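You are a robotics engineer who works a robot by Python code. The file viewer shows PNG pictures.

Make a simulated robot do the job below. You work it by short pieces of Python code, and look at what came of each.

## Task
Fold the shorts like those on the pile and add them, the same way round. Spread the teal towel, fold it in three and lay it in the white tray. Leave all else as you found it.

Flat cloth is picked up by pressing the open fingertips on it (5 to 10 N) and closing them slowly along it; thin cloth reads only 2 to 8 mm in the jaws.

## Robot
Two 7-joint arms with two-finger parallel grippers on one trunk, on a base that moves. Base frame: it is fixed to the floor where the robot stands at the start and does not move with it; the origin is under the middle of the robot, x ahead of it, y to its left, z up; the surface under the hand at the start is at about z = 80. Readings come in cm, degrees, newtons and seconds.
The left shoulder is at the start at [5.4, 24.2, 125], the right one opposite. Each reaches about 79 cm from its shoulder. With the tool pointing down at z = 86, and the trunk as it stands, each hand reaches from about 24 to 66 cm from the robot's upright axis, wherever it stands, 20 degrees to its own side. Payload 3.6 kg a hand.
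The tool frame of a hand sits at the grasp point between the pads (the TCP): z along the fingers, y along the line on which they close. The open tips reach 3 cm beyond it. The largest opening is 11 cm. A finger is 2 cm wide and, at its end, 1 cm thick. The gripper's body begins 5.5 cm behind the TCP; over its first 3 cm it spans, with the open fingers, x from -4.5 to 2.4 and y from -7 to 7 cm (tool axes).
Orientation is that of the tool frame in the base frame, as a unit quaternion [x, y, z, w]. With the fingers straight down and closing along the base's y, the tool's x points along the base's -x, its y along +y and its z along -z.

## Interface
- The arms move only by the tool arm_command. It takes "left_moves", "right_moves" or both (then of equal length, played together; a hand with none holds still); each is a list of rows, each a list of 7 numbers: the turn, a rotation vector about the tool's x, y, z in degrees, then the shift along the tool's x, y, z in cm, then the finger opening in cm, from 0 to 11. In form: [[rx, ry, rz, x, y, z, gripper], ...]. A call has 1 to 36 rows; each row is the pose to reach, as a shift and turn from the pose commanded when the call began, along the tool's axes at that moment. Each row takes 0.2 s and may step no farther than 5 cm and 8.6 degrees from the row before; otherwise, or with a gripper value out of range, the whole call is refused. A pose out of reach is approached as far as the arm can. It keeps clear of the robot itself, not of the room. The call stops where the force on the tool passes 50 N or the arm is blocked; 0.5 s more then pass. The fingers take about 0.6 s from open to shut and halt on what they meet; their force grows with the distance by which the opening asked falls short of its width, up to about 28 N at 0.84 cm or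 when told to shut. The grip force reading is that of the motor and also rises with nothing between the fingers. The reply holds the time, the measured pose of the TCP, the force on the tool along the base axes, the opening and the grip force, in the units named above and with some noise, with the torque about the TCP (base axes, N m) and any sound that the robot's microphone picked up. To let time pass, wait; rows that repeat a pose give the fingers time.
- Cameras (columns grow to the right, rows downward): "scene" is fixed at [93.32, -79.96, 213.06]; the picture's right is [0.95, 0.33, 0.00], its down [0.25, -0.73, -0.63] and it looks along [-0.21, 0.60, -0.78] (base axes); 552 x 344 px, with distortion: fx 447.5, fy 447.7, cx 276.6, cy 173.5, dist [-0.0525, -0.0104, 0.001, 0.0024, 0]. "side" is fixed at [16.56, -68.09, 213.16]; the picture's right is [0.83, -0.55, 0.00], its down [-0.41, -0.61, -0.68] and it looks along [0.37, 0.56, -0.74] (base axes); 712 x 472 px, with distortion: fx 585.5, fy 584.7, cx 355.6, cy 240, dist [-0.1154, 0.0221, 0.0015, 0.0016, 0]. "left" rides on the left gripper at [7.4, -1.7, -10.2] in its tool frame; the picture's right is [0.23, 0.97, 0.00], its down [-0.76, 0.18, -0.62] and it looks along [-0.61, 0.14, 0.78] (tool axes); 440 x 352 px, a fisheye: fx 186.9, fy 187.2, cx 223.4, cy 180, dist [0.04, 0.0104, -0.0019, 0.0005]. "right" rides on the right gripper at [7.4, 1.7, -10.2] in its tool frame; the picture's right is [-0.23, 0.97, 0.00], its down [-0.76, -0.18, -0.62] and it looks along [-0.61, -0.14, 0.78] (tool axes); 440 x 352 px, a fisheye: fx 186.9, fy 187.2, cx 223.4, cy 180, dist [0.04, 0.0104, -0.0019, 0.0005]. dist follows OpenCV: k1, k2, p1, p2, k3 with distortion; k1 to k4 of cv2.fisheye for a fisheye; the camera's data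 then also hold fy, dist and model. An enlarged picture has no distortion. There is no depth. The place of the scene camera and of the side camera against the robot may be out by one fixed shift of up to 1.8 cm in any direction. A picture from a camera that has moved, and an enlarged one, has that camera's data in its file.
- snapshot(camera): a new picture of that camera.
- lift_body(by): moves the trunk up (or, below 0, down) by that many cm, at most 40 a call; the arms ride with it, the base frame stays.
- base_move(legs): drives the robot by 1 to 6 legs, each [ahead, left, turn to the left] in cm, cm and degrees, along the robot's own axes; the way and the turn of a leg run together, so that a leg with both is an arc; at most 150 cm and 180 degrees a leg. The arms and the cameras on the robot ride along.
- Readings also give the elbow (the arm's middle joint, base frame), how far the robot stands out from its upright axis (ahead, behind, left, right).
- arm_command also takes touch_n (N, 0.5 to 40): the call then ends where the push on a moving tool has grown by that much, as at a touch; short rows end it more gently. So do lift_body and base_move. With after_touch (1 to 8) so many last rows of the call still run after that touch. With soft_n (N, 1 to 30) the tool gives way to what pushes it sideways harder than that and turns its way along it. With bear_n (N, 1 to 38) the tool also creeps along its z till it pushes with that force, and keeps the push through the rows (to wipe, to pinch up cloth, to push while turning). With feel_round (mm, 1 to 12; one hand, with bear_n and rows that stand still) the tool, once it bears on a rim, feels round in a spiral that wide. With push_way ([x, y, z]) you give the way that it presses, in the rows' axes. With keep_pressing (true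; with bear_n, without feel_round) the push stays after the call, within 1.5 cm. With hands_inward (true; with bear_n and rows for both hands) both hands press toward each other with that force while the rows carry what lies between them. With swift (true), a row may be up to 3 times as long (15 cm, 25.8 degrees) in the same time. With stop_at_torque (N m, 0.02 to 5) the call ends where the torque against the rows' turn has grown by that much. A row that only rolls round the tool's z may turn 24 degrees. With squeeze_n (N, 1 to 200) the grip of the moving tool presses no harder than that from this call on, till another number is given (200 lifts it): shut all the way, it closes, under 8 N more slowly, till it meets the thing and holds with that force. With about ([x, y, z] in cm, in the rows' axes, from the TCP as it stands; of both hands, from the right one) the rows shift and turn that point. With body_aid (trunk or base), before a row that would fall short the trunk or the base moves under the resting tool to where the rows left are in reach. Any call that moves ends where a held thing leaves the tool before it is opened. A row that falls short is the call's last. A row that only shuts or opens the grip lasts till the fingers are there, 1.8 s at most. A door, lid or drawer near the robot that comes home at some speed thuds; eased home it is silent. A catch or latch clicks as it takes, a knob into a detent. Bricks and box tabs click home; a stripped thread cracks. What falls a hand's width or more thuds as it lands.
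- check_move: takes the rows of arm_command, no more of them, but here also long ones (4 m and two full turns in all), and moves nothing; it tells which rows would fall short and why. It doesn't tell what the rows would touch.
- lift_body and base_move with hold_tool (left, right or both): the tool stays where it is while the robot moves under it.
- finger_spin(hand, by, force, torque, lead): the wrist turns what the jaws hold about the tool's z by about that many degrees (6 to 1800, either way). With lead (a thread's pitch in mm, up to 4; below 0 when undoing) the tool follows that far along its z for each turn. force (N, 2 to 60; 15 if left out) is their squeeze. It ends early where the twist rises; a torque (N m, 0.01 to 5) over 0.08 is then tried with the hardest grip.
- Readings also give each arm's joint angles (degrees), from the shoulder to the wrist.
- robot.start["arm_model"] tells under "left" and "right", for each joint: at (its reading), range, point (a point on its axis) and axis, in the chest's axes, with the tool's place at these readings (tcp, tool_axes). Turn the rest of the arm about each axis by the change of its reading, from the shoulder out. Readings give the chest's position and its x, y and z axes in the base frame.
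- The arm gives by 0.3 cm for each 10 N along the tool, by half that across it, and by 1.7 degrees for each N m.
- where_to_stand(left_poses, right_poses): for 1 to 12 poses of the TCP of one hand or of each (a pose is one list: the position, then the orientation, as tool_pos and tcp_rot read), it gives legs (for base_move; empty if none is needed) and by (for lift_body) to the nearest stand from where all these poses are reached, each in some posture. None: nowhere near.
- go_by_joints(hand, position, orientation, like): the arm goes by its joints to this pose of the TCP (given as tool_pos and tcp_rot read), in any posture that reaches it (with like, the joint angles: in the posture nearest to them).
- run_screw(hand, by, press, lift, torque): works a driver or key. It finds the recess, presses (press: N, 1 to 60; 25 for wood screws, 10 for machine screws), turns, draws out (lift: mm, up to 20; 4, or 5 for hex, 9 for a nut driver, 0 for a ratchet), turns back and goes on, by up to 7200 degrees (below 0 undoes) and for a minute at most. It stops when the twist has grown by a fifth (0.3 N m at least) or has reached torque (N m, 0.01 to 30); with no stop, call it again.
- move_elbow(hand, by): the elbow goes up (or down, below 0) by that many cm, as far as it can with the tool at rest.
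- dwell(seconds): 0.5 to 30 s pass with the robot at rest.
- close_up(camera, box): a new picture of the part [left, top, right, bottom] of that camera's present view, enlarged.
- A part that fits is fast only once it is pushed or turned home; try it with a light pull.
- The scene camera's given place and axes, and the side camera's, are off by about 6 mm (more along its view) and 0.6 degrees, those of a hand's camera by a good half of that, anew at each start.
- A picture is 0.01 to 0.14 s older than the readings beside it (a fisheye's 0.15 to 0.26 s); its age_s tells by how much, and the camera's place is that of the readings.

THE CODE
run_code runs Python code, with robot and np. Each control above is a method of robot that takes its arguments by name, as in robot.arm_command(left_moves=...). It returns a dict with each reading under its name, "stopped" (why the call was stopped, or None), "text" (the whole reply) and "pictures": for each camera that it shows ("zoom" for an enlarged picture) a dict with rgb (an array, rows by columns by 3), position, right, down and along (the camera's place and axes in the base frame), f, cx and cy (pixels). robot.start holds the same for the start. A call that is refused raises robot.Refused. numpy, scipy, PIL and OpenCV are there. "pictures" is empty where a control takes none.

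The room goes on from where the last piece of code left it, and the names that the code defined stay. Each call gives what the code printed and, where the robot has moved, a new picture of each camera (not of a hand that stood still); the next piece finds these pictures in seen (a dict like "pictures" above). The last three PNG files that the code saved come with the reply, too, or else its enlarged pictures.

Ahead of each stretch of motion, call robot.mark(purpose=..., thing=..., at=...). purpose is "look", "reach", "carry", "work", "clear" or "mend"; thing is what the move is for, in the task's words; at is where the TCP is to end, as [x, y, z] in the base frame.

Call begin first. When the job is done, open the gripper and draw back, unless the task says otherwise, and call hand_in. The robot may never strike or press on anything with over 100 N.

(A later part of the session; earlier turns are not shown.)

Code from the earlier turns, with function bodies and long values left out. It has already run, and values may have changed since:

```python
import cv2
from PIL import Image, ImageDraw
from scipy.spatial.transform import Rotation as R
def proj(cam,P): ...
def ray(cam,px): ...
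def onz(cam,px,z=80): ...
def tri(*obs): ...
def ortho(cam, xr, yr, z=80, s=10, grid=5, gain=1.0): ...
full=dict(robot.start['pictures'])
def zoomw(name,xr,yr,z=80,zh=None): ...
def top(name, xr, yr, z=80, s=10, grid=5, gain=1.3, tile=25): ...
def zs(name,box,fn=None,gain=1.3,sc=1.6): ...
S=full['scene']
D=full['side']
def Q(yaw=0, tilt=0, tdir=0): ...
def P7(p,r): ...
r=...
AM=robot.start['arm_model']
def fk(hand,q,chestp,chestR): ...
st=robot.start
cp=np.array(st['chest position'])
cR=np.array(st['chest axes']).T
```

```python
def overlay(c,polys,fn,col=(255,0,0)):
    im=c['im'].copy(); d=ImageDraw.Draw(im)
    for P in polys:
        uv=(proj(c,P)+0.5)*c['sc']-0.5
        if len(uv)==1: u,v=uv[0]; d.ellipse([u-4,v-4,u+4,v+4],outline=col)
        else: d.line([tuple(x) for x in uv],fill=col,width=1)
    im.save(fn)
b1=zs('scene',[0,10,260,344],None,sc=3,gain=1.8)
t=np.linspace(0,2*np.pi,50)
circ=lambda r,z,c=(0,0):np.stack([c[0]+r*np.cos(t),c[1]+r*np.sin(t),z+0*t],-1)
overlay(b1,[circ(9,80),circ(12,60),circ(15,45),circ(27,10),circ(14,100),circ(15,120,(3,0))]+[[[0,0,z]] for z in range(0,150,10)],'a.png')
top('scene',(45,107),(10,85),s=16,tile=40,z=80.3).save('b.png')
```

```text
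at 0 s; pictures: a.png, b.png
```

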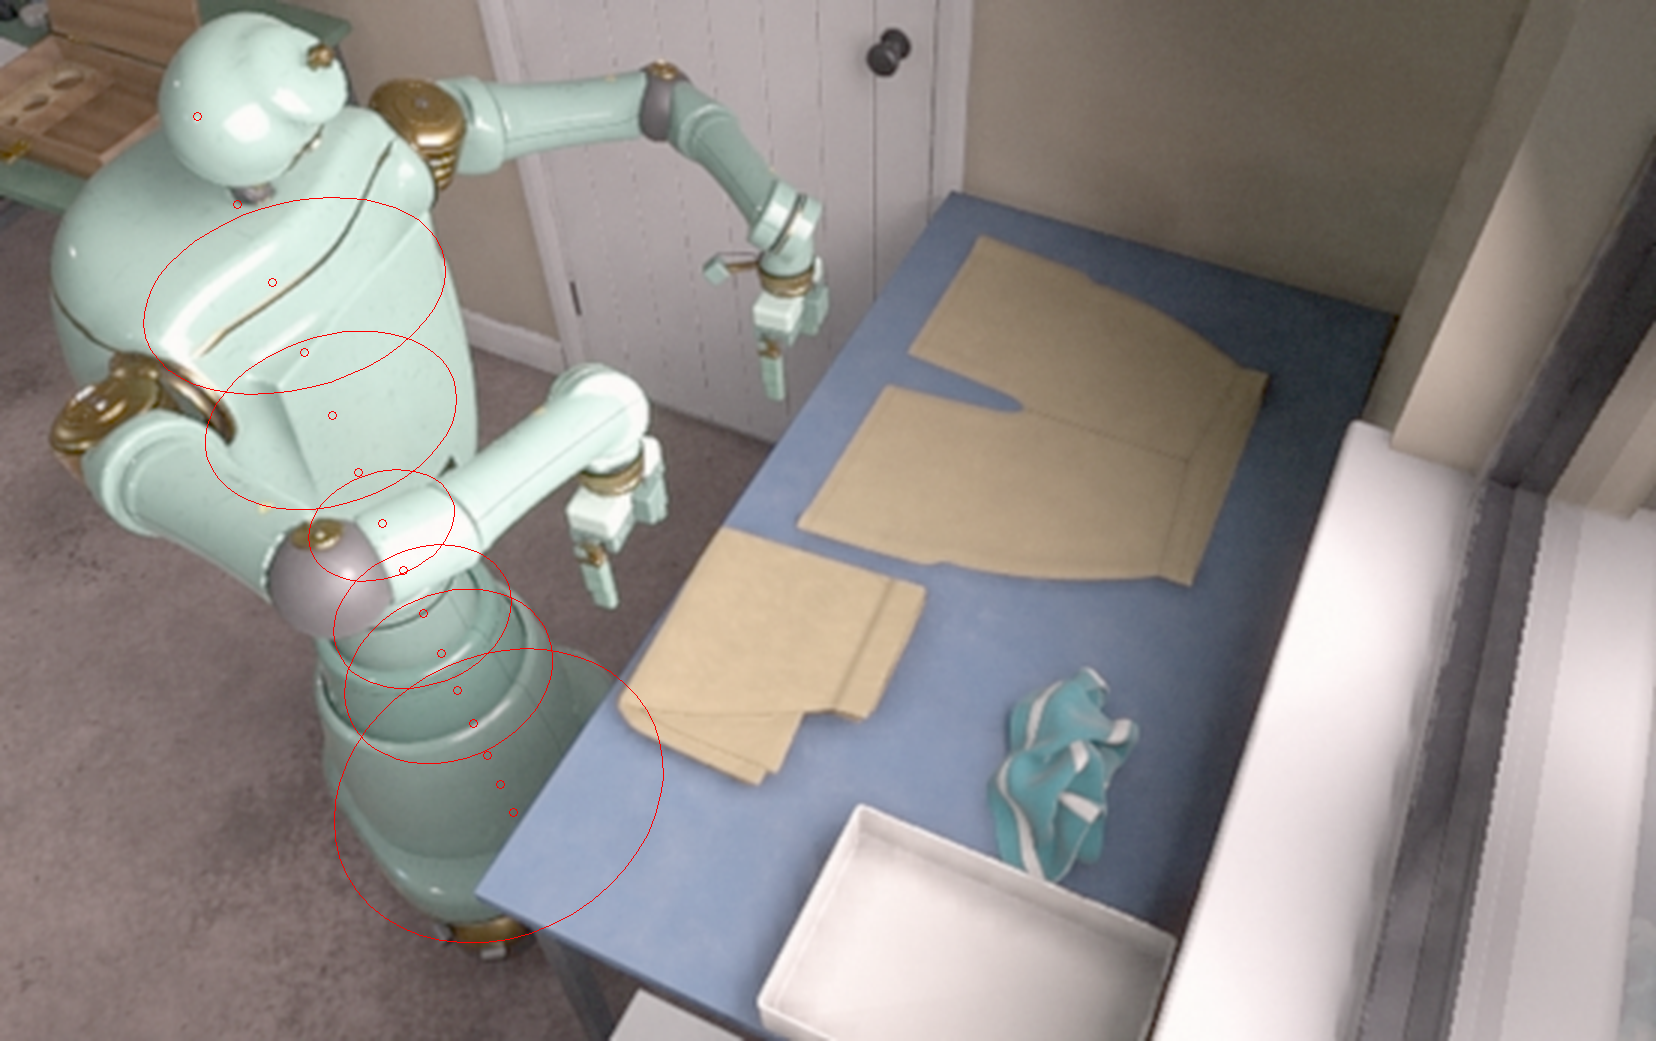

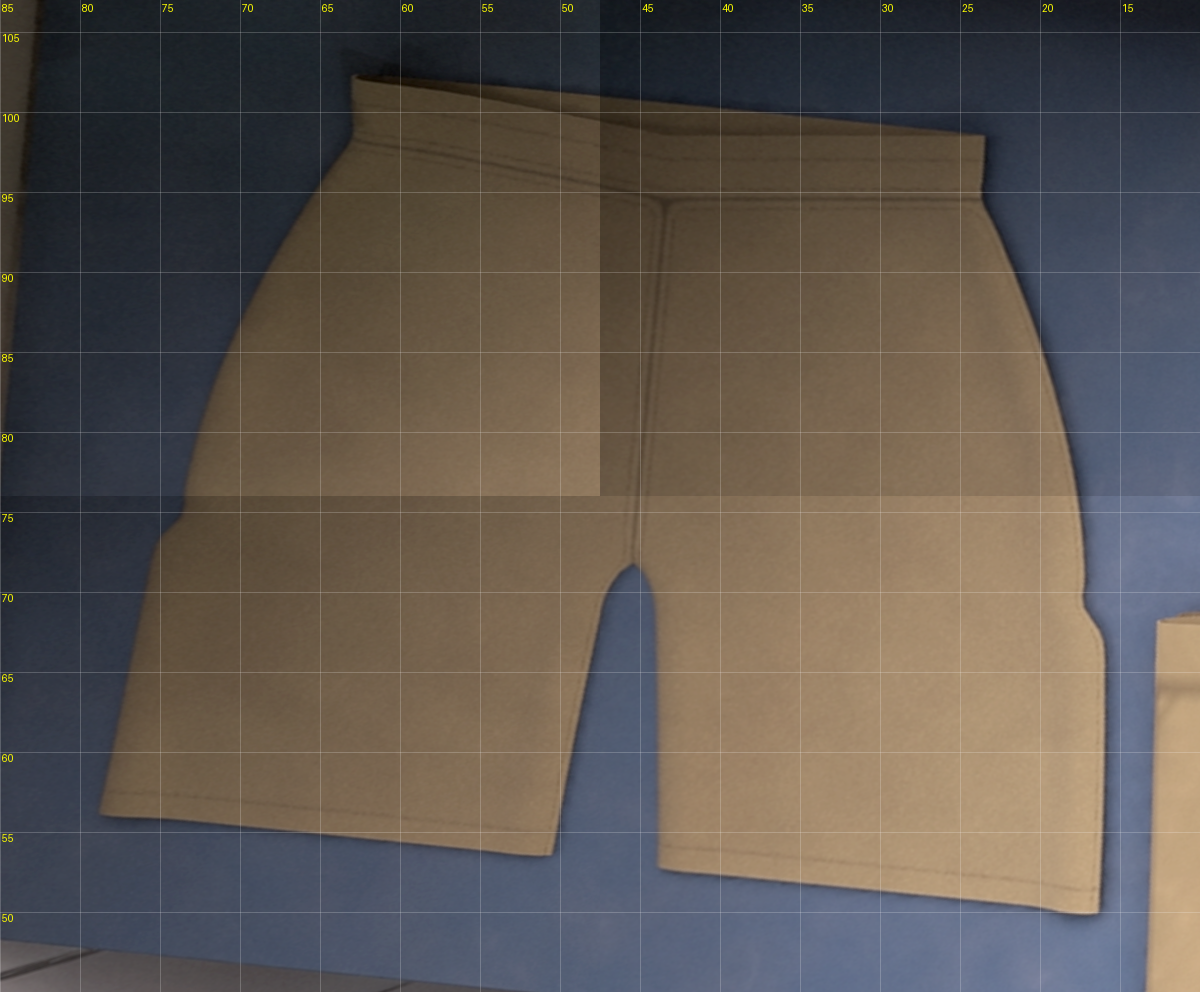

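```python
k1=zs('scene',[255,0,325,90],'a.png',sc=2,gain=1.6)
k2=zs('side',[105,110,225,230],'b.png',sc=1.6,gain=1.6)
for px in [(195,137),(225,147),(240,151)]: print(onz(S,px,0).round(1))
for px in [(215,315),(170,328),(135,340)]: print(onz(D,px,0).round(1))
a=ortho(full['left'],(35,75),(-20,90),s=11,z=80.3); b=ortho(full['right'],(35,75),(-20,90),s=11,z=80.3)
im=Image.new('RGB',(a.width,a.height*2)); im.paste(a,(0,0)); im.paste(b,(0,a.height)); im.save('c.png')
```

```text
[-24.1  95.5   0. ]
[-1.8 93.7  0. ]
[ 8.7 93.6  0. ]
[47.4 91.8  0. ]
[27.6 96.3  0. ]
[12.1 98.9  0. ]
at 0 s; pictures: a.png, b.png, c.png
```

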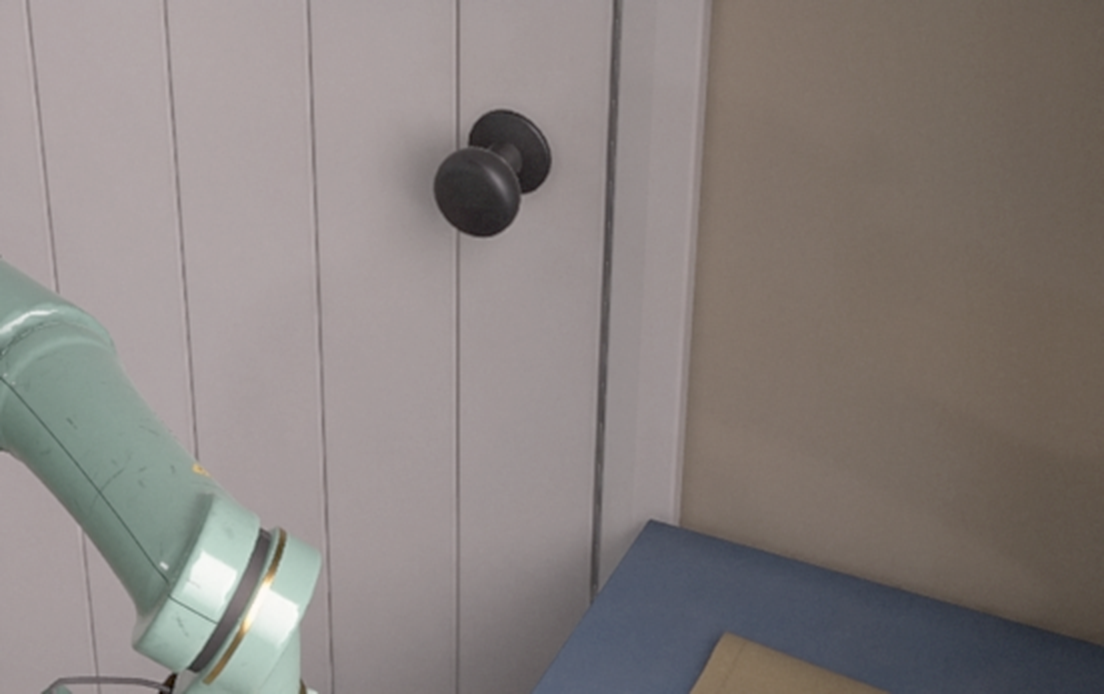

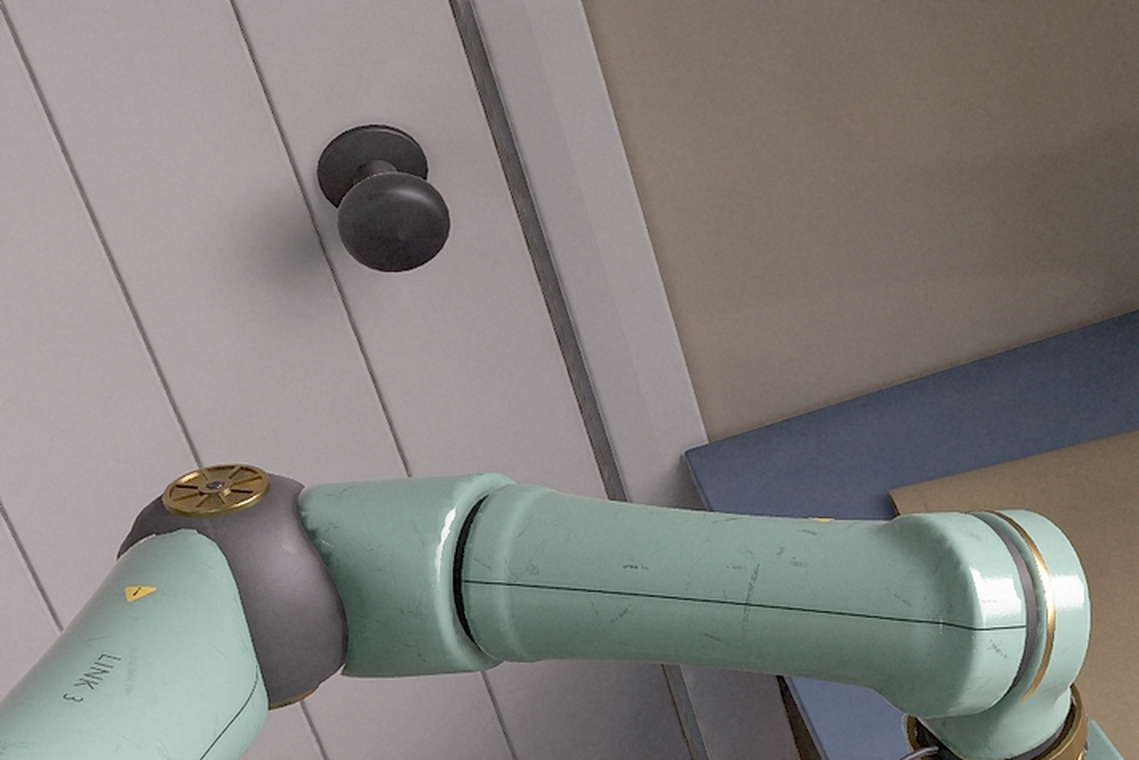

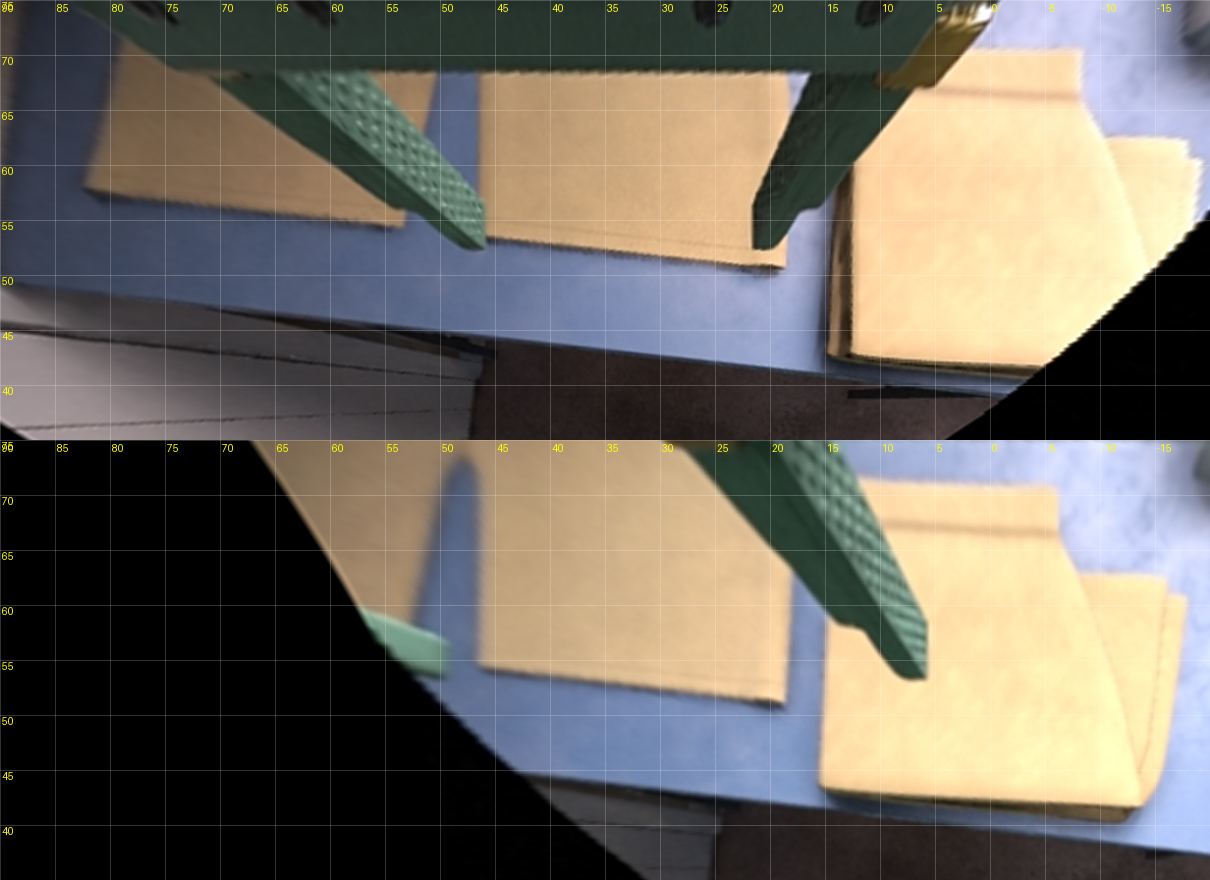

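```python
top('side',(35,110),(-45,92),s=11,tile=40,z=80.3,gain=1.5).save('a.png')
top('scene',(32,110),(-45,92),s=11,tile=40,z=80.3,gain=1.5).save('b.png')
def tips(h,r):
    p=np.array(r[h+'_tool_pos']); T=R.from_quat(r[h+'_tcp_rot']).as_matrix(); o=r[h+'_opening']/2
    out=[]
    for s in(-1,1):
        out.append([p+T@np.array([a,s*(o+b),3]) for a,b in((-1,0),(1,0),(1,1),(-1,1),(-1,0))])
    return out
f1=zs('scene',[170,85,270,215],None,sc=2.4)
overlay(f1,tips('left',st)+tips('right',st),'c.png')
```

```text
at 0 s; pictures: a.png, b.png, c.png
```

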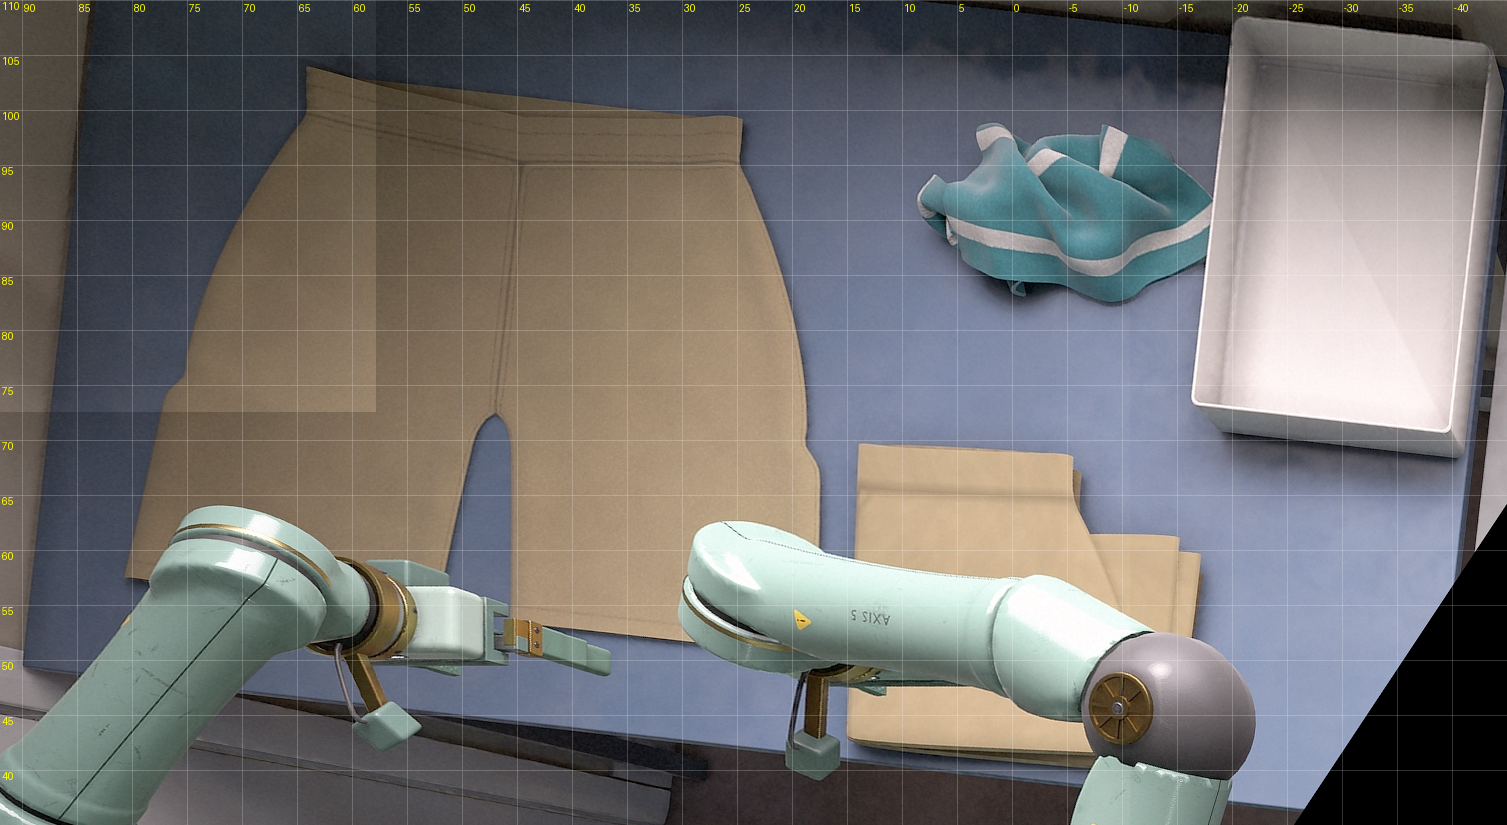

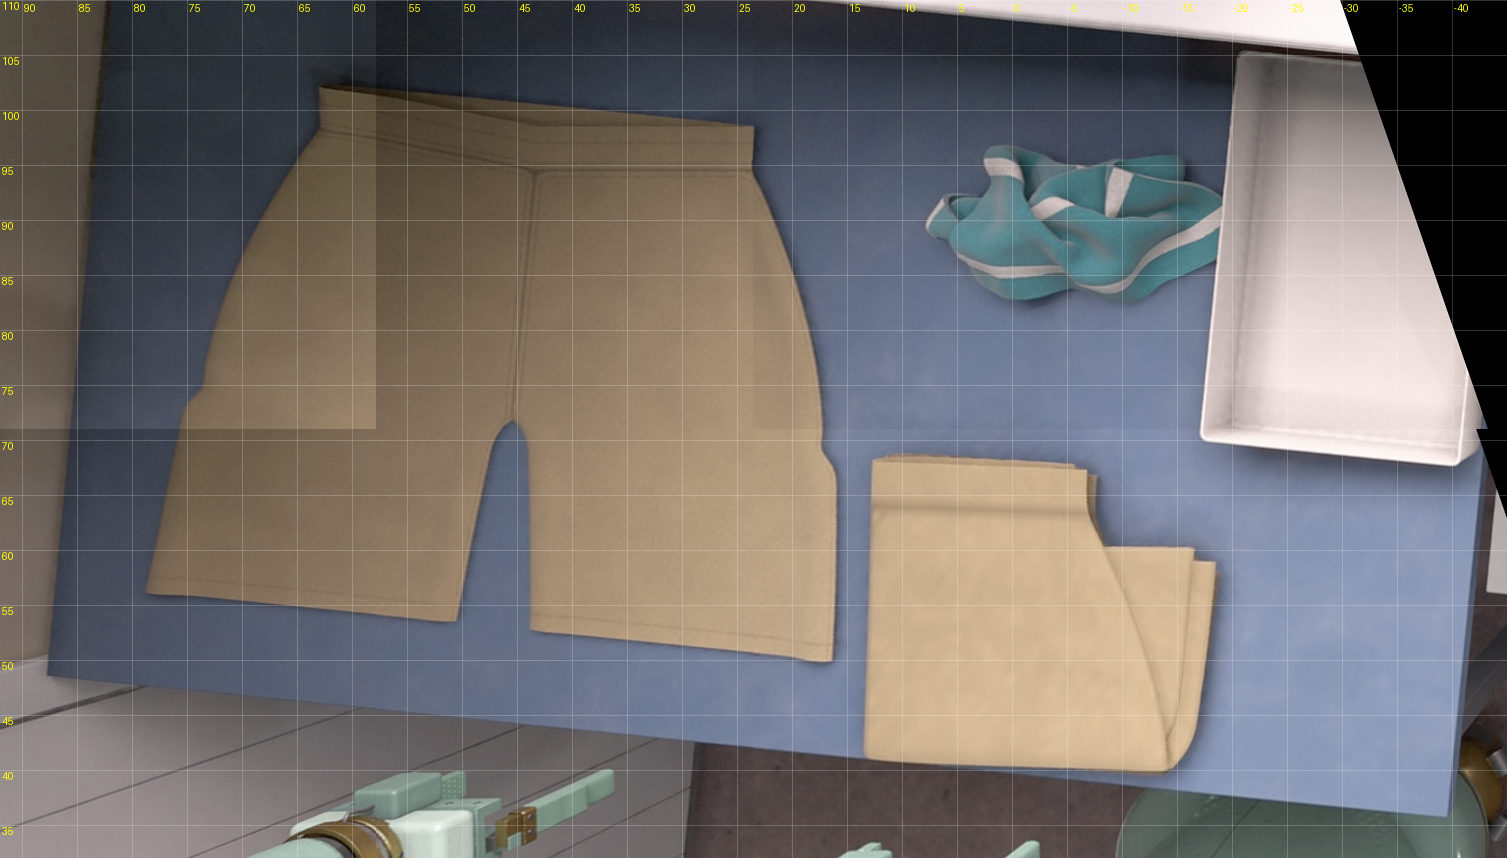

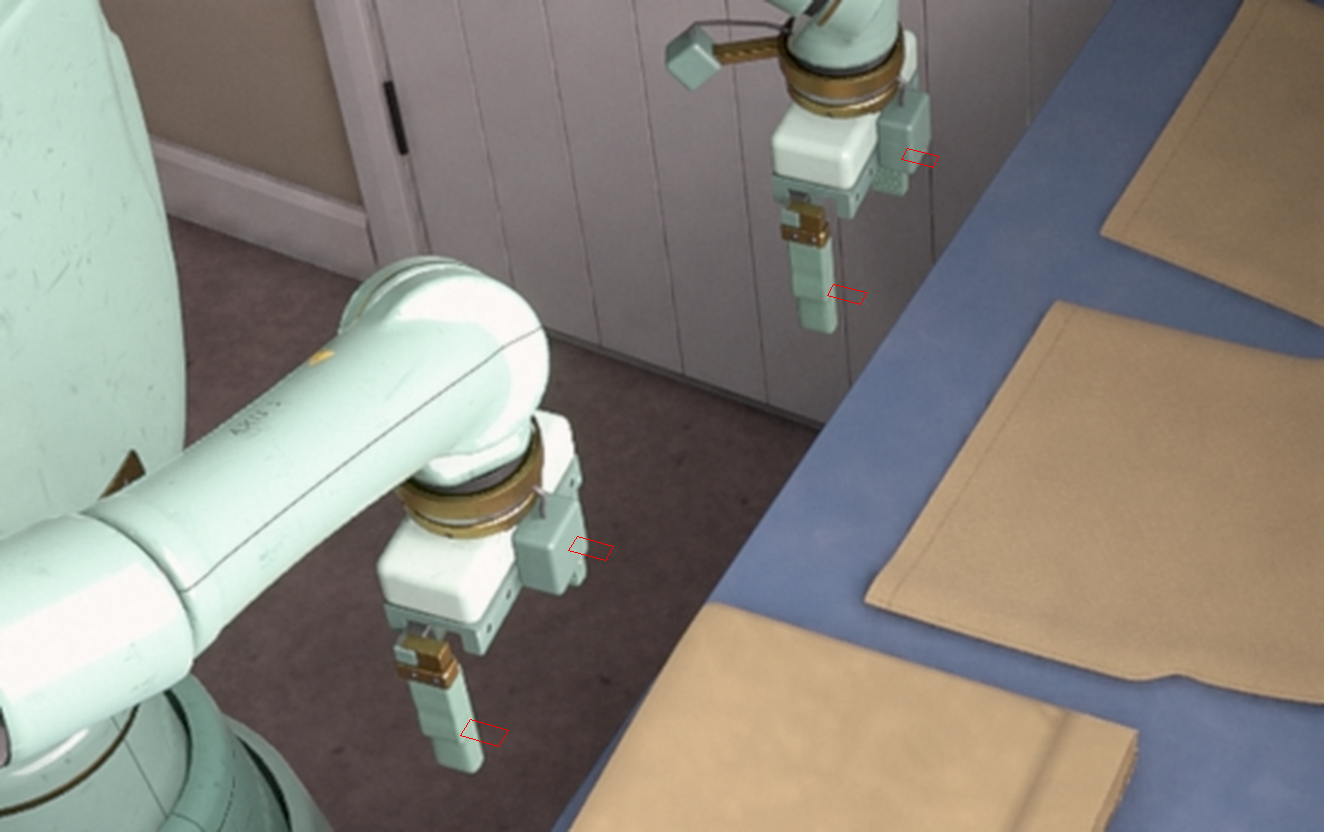

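```python
from scipy.optimize import least_squares
def o2px(cam,u,v,x1,y1,s=11,z=80.3): return proj(cam,[x1-v/s,y1-u/s,z])
obs=[]
for n,(u,v) in dict(WL=(307,66),WR=(742,118),SC=(522,163),CR=(495,414),LHO=(125,577),TFL=(23,665),PWL=(859,444),PWR=(1073,455),PL1=(1179,536),PL2=(1201,553),RFL=(1193,402),RFR=(1449,431),RBL=(1236,18),FL=(610,662)).items(): obs.append(('side',n,o2px(D,u,v,110,92),0.4))
for n,(u,v) in dict(WL=(320,86),WR=(754,127),SC=(536,172),CR=(513,420),LHO=(147,593),LHI=(457,621),RHI=(530,630),RHO=(832,661),TFL=(47,675),TFR=(1447,816),PWL=(873,461),PWR=(1087,470),PL1=(1194,548),PL2=(1217,562),RFL=(1202,438),RFR=(1458,464),RBL=(1239,53),FL=(613,783)).items(): obs.append(('scene',n,o2px(S,u,v,110,92),0.35))
obs.append(('scene','FR',proj(S,onz(f1,((459+.5)/2.4-.5,(768+.5)/2.4-.5))),0.35))
for n,(u,v) in dict(LHO=(85,188),LHI=(404,226),RHO=(785,267),PWR=(1083,49),PL1=(1187,141)).items(): obs.append(('left',n,o2px(full['left'],u,v,75,90),0.7))
for n,(u,v) in dict(RHI=(479,227),RHO=(786,264),CR=(463,20),PWR=(1058,47),PL1=(1166,137),PL2=(1187,156)).items(): obs.append(('right',n,o2px(full['right'],u,v,75,90),0.7))
names=sorted({o[1] for o in obs}); cams=['scene','side','left','right']
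def corr(c,p):
    c=dict(c); r=R.from_rotvec(np.radians(p[3:6])); c['position']=c['position']+p[:3]
    for k in('right','down','along'): c[k]=r.apply(c[k])
    return c
known={'FL':np.mean(tips('left',st)[0][2:4],0),'FR':np.mean(tips('right',st)[0][2:4],0)}
def res(x):
    sh=x[:3]; cp_=x[3:27].reshape(4,6); zt=x[27]; P=dict(zip(names,x[28:].reshape(-1,3))); r=[]
    C={n:corr(full[n],cp_[i]+(np.r_[sh,0,0,0] if i<2 else 0)) for i,n in enumerate(cams)}
    for c,n,px,s in obs: r+=list((proj(C[c],P[n])-px)/s)
    r+=list(sh/1.0)
    for i in range(4): r+=list(cp_[i,:3]/(0.5 if i<2 else 0.35))+list(cp_[i,3:]/(0.45 if i<2 else 0.35))
    for n in known: r+=list((P[n]-known[n])/0.3)
    for n in('TFL','TFR'): r.append((P[n][2]-zt)/0.05)
    for n in('SC','CR','LHO','LHI','RHI','RHO'): r.append((P[n][2]-zt-0.5)/0.25)
    r+=[(P['RFL'][2]-P['RFR'][2])/0.05,(P['RFL'][2]-P['RBL'][2])/0.05,(zt-80)/0.5]
    return np.array(r)
x0=np.r_[np.zeros(27),80,np.concatenate([known.get(n,onz(S,[o for o in obs if o[0]=='scene' and o[1]==n][0][2],81)) for n in names])]
sol=least_squares(res,x0); x=sol.x
print(sol.cost,x[:3].round(2),x[3:27].reshape(4,6).round(2),x[27])
PT=dict(zip(names,x[28:].reshape(-1,3)))
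for n in names: print(n,PT[n].round(1))
CORR={'scene':x[3:9]+np.r_[x[:3],0,0,0],'side':x[9:15]+np.r_[x[:3],0,0,0]}
print('knob',tri((corr(k1,CORR['scene']),(477/2,192/2)),(corr(k2,CORR['side']),(394/1.6,221/1.6))),'rose',tri((corr(k1,CORR['scene']),(510/2,152/2)),(corr(k2,CORR['side']),(372/1.6,170/1.6))))
```

```text
6.142475932027354 [-0.08  0.04  0.71] [[-0.    0.24  0.01  0.31 -0.1  -0.6 ]
 [-0.02 -0.23  0.17  0.04 -0.14  0.11]
 [ 0.05 -0.06  0.01 -0.08 -0.02  0.02]
 [-0.12  0.03  0.01  0.01  0.12  0.12]] 79.8735017174031
CR [72.9 48.  80.2]
FL [46.1 24.8 96.2]
FR [ 43.2 -13.7 103. ]
LHI [54.6 53.2 80.3]
LHO [57.7 81.5 80.6]
PL1 [ 61.1 -15.5  81.9]
PL2 [ 59.8 -17.4  81.6]
PWL [69.3 13.3 82.3]
PWR [68.4 -6.  82.3]
RBL [105.5 -21.8  85.7]
RFL [ 71.7 -18.2  85.7]
RFR [ 69.2 -40.7  85.7]
RHI [53.9 46.3 80.5]
RHO [50.7 18.6 80.4]
SC [95.8 45.5 80.4]
TFL [49.9 91.7 79.9]
TFR [ 35.8 -37.6  79.9]
WL [103.8  63.9  81.7]
WR [99.7 25.  80.8]
knob (array([ 38.75397287,  89.90230861, 101.90792858]), [np.float64(0.005568526846370605), np.float64(0.005568526846407764)]) rose (array([ 39.24019461,  94.75057635, 101.80291727]), [np.float64(0.0019306937516594326), np.float64(0.0019306937516637452)])
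at 0 s; pictures: none, as the robot has not moved
```

```python
raw=dict(robot.start['pictures'])
def fix(name,c): return corr(c,CORR[name]) if name in CORR else c
full={k:fix(k,v) for k,v in raw.items()}; S=full['scene']; D=full['side']
def zoomw(name,xr,yr,z=80,zh=None):
    c=full[name] if name in('scene','side') else robot.snapshot(camera=name)['pictures'][name]
    pts=[[x,y,zz] for x in np.linspace(*xr,5) for y in np.linspace(*yr,5) for zz in (z,zh or z)]
    uv=proj(c,pts); H,W=c['rgb'].shape[:2]
    b=[max(0,uv[:,0].min()),max(0,uv[:,1].min()),min(W,uv[:,0].max()),min(H,uv[:,1].max())]
    return fix(name,robot.close_up(camera=name,box=[int(round(v)) for v in b])['pictures']['zoom'])
def dress(c,fn,gain,sc):
    im=Image.fromarray((255*(c['rgb']/255.)**(1/gain)).astype(np.uint8))
    im=im.resize((int(im.width*sc),int(im.height*sc)),Image.LANCZOS)
    if fn: im.save(fn)
    c=dict(c); c['im']=im; c['sc']=sc
    return c
def zs(name,box,fn=None,gain=1.4,sc=1.6): return dress(fix(name,robot.close_up(camera=name,box=box)['pictures']['zoom']),fn,gain,sc)
def zw(name,xr,yr,z=80,zh=None,fn=None,gain=1.4,sc=1.6): return dress(zoomw(name,xr,yr,z,zh),fn,gain,sc)
def px(c,u,v): return (c,((u+.5)/c['sc']-.5,(v+.5)/c['sc']-.5))
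g=zs('scene',[60,50,190,250],'a.png',sc=3,gain=0.8)
B=fix('scene',b1)
for uv in [(452,458),(445,475),(455,570),(430,608),(480,625),(505,700)]:
    c,p=px(B,*uv); d=ray(c,p); print(uv,(c['position']+d*(0.25-c['position'][1])/d[1]).round(1))
```

```text
(452, 458) [ 17.4   0.2 101.2]
(445, 475) [15.5  0.2 97.6]
(455, 570) [11.5  0.2 77.9]
(430, 608) [ 4.7  0.2 66.5]
(480, 625) [12.1  0.2 65.9]
(505, 700) [11.3  0.2 46.5]
at 0 s; pictures: a.png
```

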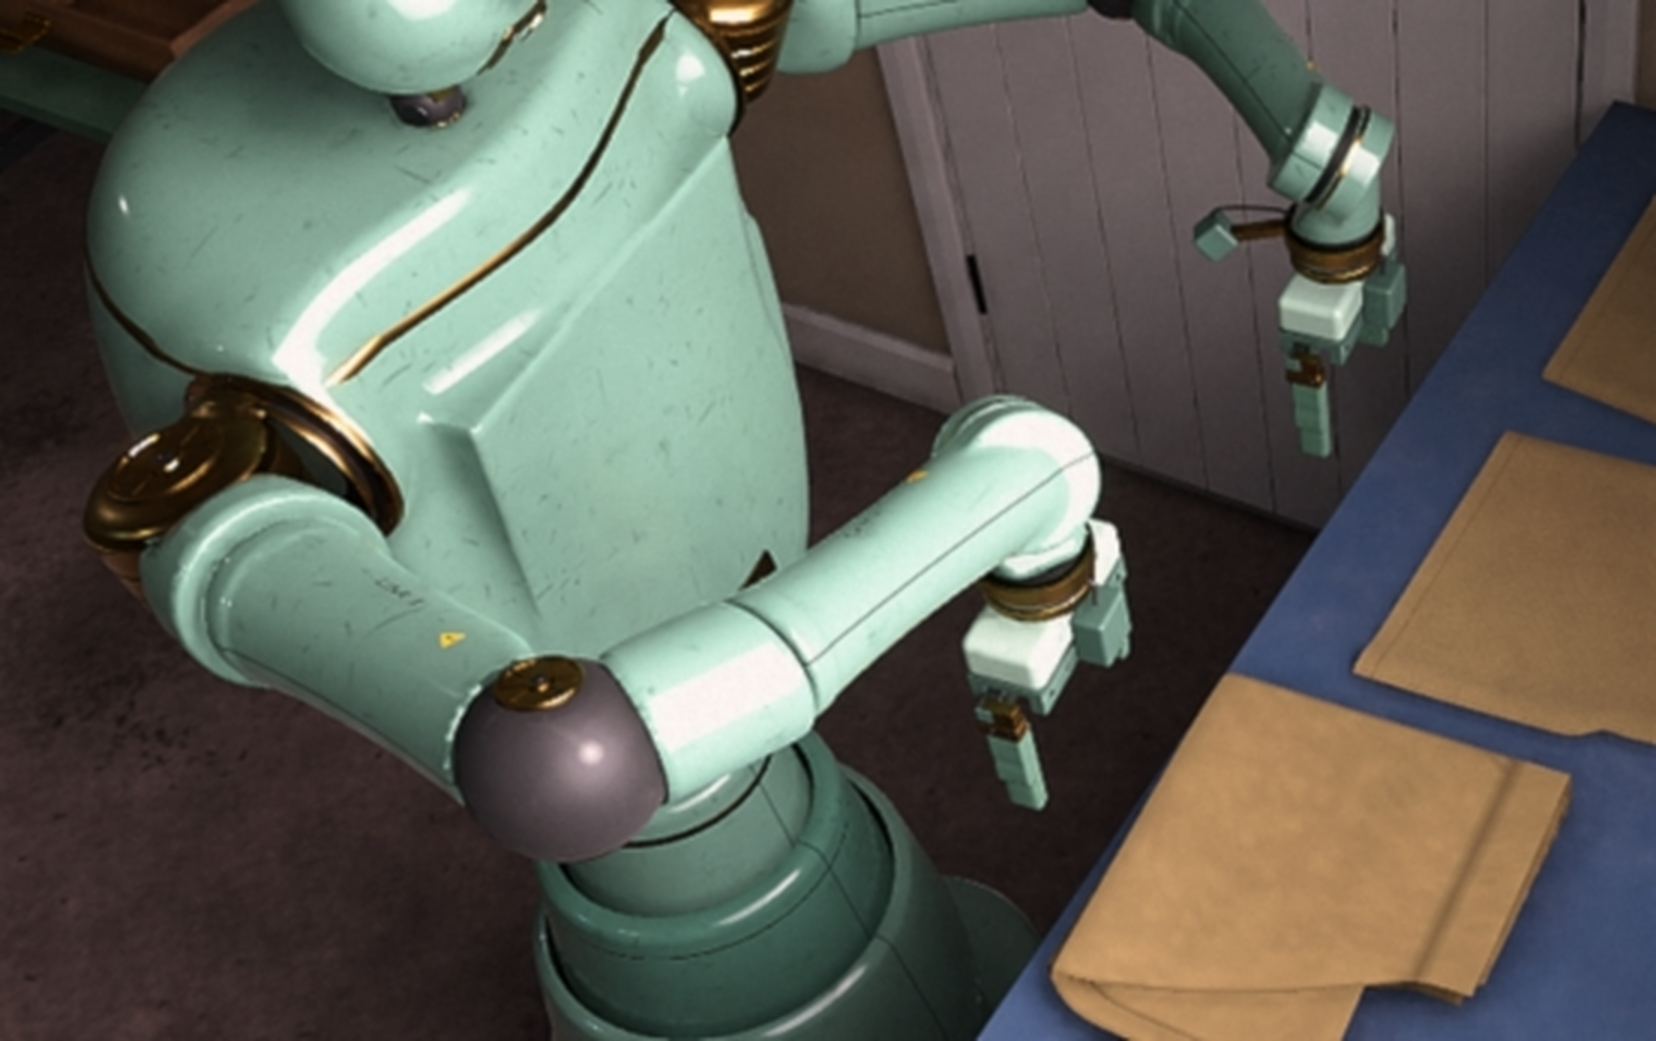

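```python
for uv in [(880,940),(820,855),(765,785),(765,552)]:
    c,p=px(g,*uv); d=ray(c,p); print(uv,(c['position']+d*(0.25-c['position'][1])/d[1]).round(1))
def chest(stand,dz=0):
    x,y,h=stand; Rz=R.from_euler('z',h,degrees=True).as_matrix()
    return np.array([x,y,0])+Rz@np.array([3.4,0,125.13+dz]), Rz@cR
def ik(hand,p,rot,ch,q0,el=None,w=0.05):
    lim=np.array(AM[hand]['range']); T0=rot.as_matrix()
    def f(q):
        t,T,pts=fk(hand,q,*ch)
        r=np.r_[t-p,cv2.Rodrigues(T@T0.T)[0].ravel()*20,(q-q0)*0.002]
        if el is not None: r=np.r_[r,w*(pts[3][2]-el)]
        return r
    s=least_squares(f,np.clip(q0,lim[:,0]+3.1,lim[:,1]-3.1),bounds=(lim[:,0]+3,lim[:,1]-3),max_nfev=60)
    t,T,pts=fk(hand,s.x,*ch)
    return s.x,np.linalg.norm(s.fun[:6]),pts
C0=np.array([72.9,48.0,0]); TH=-6.2
U=np.array([np.cos(np.radians(TH)),np.sin(np.radians(TH)),0]); V=np.array([-U[1],U[0],0]); Z=np.array([0,0,1.])
def sp(u,v,z): return C0+u*U+v*V+z*Z
def tcp_from_tip(tip,rot): return tip-3*rot.as_matrix()[:,2]
qL=np.array(st['left_joint angles']); qR=np.array(st['right_joint angles'])
edge=lambda y:39.9+0.109*y
for dz in(0,-8):
  for stand in [(28,40,30),(28,40,40),(28,40,50),(29,46,30),(29,46,40),(29,46,50)]:
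    ch=chest(stand,dz); out=[]
    for tilt in (20,30,40):
        r=Q(TH,tilt,TH); p=tcp_from_tip(sp(26,17.5,80.5),r); wr=p-19*r.as_matrix()[:,2]
        shp=ch[0]+ch[1]@np.array(AM['right']['point'][1]); out.append(round(np.linalg.norm(wr-shp),1))
    r=Q(TH); q,e,pts=ik('left',sp(-16,29.3,83),r,ch,qL)
    print(dz,stand,'gap',round(edge(stand[1])-stand[0],1),out,'L',q.round(0),round(e,2),pts[3].round(0))
```

```text
(880, 940) [14.7  0.3 52.4]
(820, 855) [11.9  0.2 63.5]
(765, 785) [ 9.3  0.2 71.8]
(765, 552) [ 17.3   0.2 101.5]
0 (28, 40, 30) gap 16.3 [np.float64(68.2), np.float64(66.6), np.float64(65.7)] L [ 57.  32. -75.  85.  88. -97.  45.] 0.0 [ 33.  87. 108.]
0 (28, 40, 40) gap 16.3 [np.float64(64.2), np.float64(62.7), np.float64(61.8)] L [ 61.  17. -78.  72.  88. -97.  37.] 0.0 [ 32.  83. 108.]
0 (28, 40, 50) gap 16.3 [np.float64(60.4), np.float64(58.9), np.float64(58.1)] L [ 64.   1. -81.  55.  88. -94.  27.] 0.0 [ 32.  79. 109.]
0 (29, 46, 30) gap 15.9 [np.float64(64.0), np.float64(62.3), np.float64(61.3)] L [  56.   29.  -78.   92.   86. -100.   56.] 0.0 [ 35.  92. 107.]
0 (29, 46, 40) gap 15.9 [np.float64(60.1), np.float64(58.4), np.float64(57.5)] L [  59.   15.  -81.   80.   87. -100.   49.] 0.0 [ 33.  88. 107.]
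0 (29, 46, 50) gap 15.9 [np.float64(56.4), np.float64(54.8), np.float64(53.9)] L [ 61.   1. -83.  67.  86. -98.  40.] 0.0 [ 32.  84. 108.]
-8 (28, 40, 30) gap 16.3 [np.float64(65.8), np.float64(64.0), np.float64(62.7)] L [  63.   35.  -72.   95.   99. -110.   55.] 0.0 [ 33.  89. 103.]
-8 (28, 40, 40) gap 16.3 [np.float64(61.7), np.float64(59.9), np.float64(58.7)] L [  66.   20.  -74.   82.   98. -111.   48.] 0.0 [ 32.  85. 103.]
-8 (28, 40, 50) gap 16.3 [np.float64(57.7), np.float64(55.9), np.float64(54.7)] L [  69.    5.  -77.   67.   97. -109.   38.] 0.0 [ 31.  81. 104.]
-8 (29, 46, 30) gap 15.9 [np.float64(61.4), np.float64(59.5), np.float64(58.1)] L [  63.   32.  -75.  102.   99. -112.   66.] 0.0 [ 35.  94. 102.]
-8 (29, 46, 40) gap 15.9 [np.float64(57.4), np.float64(55.4), np.float64(54.1)] L [  65.   18.  -77.   90.   98. -113.   60.] 0.0 [ 34.  90. 102.]
-8 (29, 46, 50) gap 15.9 [np.float64(53.5), np.float64(51.6), np.float64(50.3)] L [  67.    4.  -79.   78.   97. -112.   51.] 0.0 [ 32.  87. 103.]
at 0 s; pictures: none, as the robot has not moved
```

```python
from scipy.spatial.transform import Slerp
from scipy.interpolate import PchipInterpolator, CubicSpline
last=dict(st)
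def keep(r,show=True):
    global last
    for k,v in r.items():
        if k not in('pictures','text'): last[k]=v
    if show:
        print('t',r.get('time_s'),'stopped:',r.get('stopped'),'base',last['robot x, y, heading'],'chest',last['chest position'])
        for h in('left','right'):
            print(' ',h,last[h+'_tool_pos'],'F',last[h+'_force'],'open',last[h+'_opening'],'gf',last[h+'_gripper_force'],'elb',last[h+'_elbow'],'q',last[h+'_joint angles'])
        ex=[l for l in r['text'].split('\n') if not l.startswith(('left_','right_','time_s','trunk tr','robot x','stands','chest'))]
        if ex: print('  ',ex)
    return r
def cur(h): return np.array(last[h+'_tool_pos']),R.from_quat(last[h+'_tcp_rot'])
GR={'left':11.,'right':11.}
def plan(wl=None,wr=None,v=3.5,w=7.0,ease=True,n=None):
    # waypoints (pos,rot,opening) per hand, same count; returns rows
    W={h:x for h,x in(('left',wl),('right',wr)) if x}
    seg=None; K={}
    for h,ws in W.items():
        p0,r0=cur(h); P=np.array([p0]+[x[0] for x in ws],float); Rs=[r0]+[x[1] for x in ws]; G=[GR[h]]+[x[2] for x in ws]
        d=np.maximum(np.linalg.norm(np.diff(P,axis=0),axis=1)/v,[np.degrees((a.inv()*b).magnitude())/w for a,b in zip(Rs,Rs[1:])])
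        seg=d if seg is None else np.maximum(seg,d); K[h]=(P,Rs,G)
    seg=np.maximum(seg,0.3); T=np.r_[0,np.cumsum(seg)]
    N=n or int(np.ceil(T[-1]*(1.25 if ease else 1)))+(1 if ease else 0)
    while True:
        s=np.arange(1,N+1)/N
        if ease:
            a=0.2; s=np.where(s<a,s*s/(2*a),np.where(s>1-a,1-a-(1-s)**2/(2*a),s-a/2))/(1-a)
        t=np.clip(s*T[-1],0,T[-1]); out={}; ok=True
        for h,(P,Rs,G) in K.items():
            p=PchipInterpolator(T,P)(t); rr=Slerp(T,R.concatenate(Rs))(t); g=np.interp(t,T,G); p0,r0=P[0],Rs[0]
            rows=np.c_[np.degrees((r0.inv()*rr).as_rotvec()),r0.inv().apply(p-p0),g]
            allr=R.concatenate([r0,rr])
            if np.linalg.norm(np.diff(np.r_[[p0],p],axis=0),axis=1).max()>4.9 or np.degrees((allr[:-1].inv()*allr[1:]).magnitude()).max()>8.4: ok=False
            out[h+'_moves']=rows.round(3).tolist()
        if ok: break
        N+=1
    return out
def go(wl=None,wr=None,v=3.5,w=7.0,ease=True,n=None,check=True,show=True,hold=0,**kw):
    m=plan(wl,wr,v,w,ease,n)
    for k in m: m[k]+= [m[k][-1]]*hold
    if check:
        c=robot.check_move(**m)['text']
        if 'every row is in reach' not in c or 'fall short' in c: print('NOT RUN',c); return None
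    r=keep(robot.arm_command(**m,**kw),show)
    for k in m: GR[k[:-6]]=m[k][-1][6]
    return r
def base():
    return np.array(last['robot x, y, heading'])
def rel(p,rot,stand,dz=0):
    # pose wanted at `stand` -> the same pose against the body as it stands now
    b=base(); Rz=R.from_euler('z',b[2]-stand[2],degrees=True)
    return Rz.apply(np.array(p)-[stand[0],stand[1],0])+[b[0],b[1],-dz], Rz*rot
def leg(stand):
    b=base(); d=R.from_euler('z',-b[2],degrees=True).apply([stand[0]-b[0],stand[1]-b[1],0]); return [float(d[0]),float(d[1]),float(stand[2]-b[2])]
ST1=(28.5,41,48)
rR=Q(TH,22,TH); rL=Q(TH)
pL=tcp_from_tip(sp(-16,28.5,91),rL); pR=tcp_from_tip(sp(25,17,91),rR)
a=rel(pL,rL,ST1,-8); b=rel(pR,rR,ST1,-8); print(a[0],b[0])
robot.mark(purpose='reach',thing='shorts, left hem corner and left waist corner',at=a[0].tolist())
go([(a[0],a[1],5)],[(b[0],b[1],5)])
```

```text
[ 48.79966742   1.50165619 102.        ] [ 62.73010137 -37.59185681 101.78155156]
t 3.8 stopped: None base [0.13, 0.25, -0.1] chest [3.51, -0.02, 125.2]
  left [48.84, 1.46, 102.0] F [-1.6, 0.8, 1.7] open 5.07 gf 0.1 elb [35.5, 26.69, 116.5] q [78.0, 9.7, -72.7, 81.9, 115.3, -126.5, 58.4]
  right [62.7, -37.63, 101.76] F [-0.7, 0.5, 0.0] open 5.1 gf 0.1 elb [31.9, -40.81, 126.8] q [101.8, 36.9, -114.4, 64.4, -123.2, 84.1, -118.3]
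   ["left joints allow a turn about the tool's z of: [240.0, -160.0]", "right joints allow a turn about the tool's z of: [310.0, -50.0]"]
at 4 s; pictures: scene, right, left, side
```

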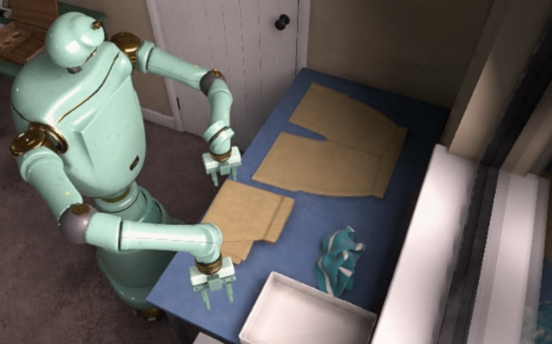

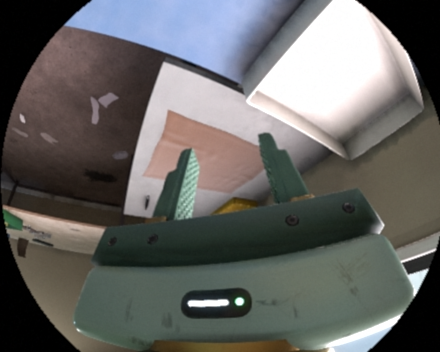

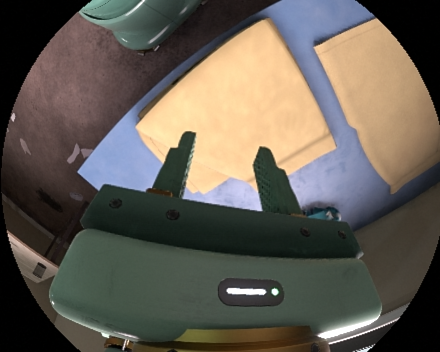

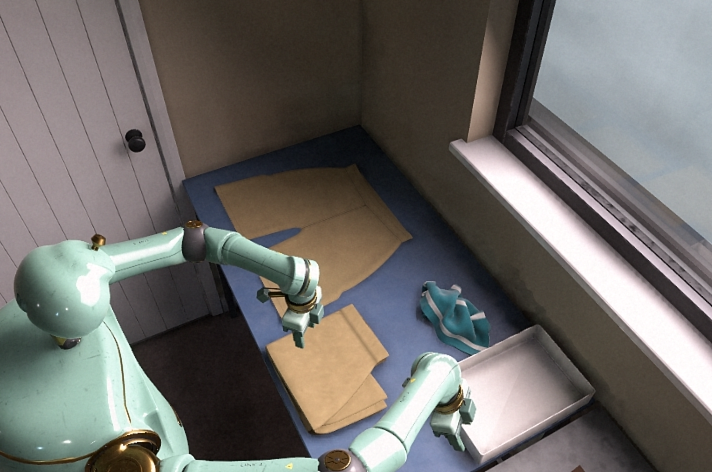

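```python
g=zs('scene',[70,110,190,250],'a.png',sc=2,gain=1.0)
p2=zs('side',[255,295,400,445],'b.png',sc=1.7,gain=1.3)
p3=zs('left',[120,5,350,200],'c.png',sc=2,gain=0.8)
```

```text
at 4 s; pictures: a.png, b.png, c.png
```

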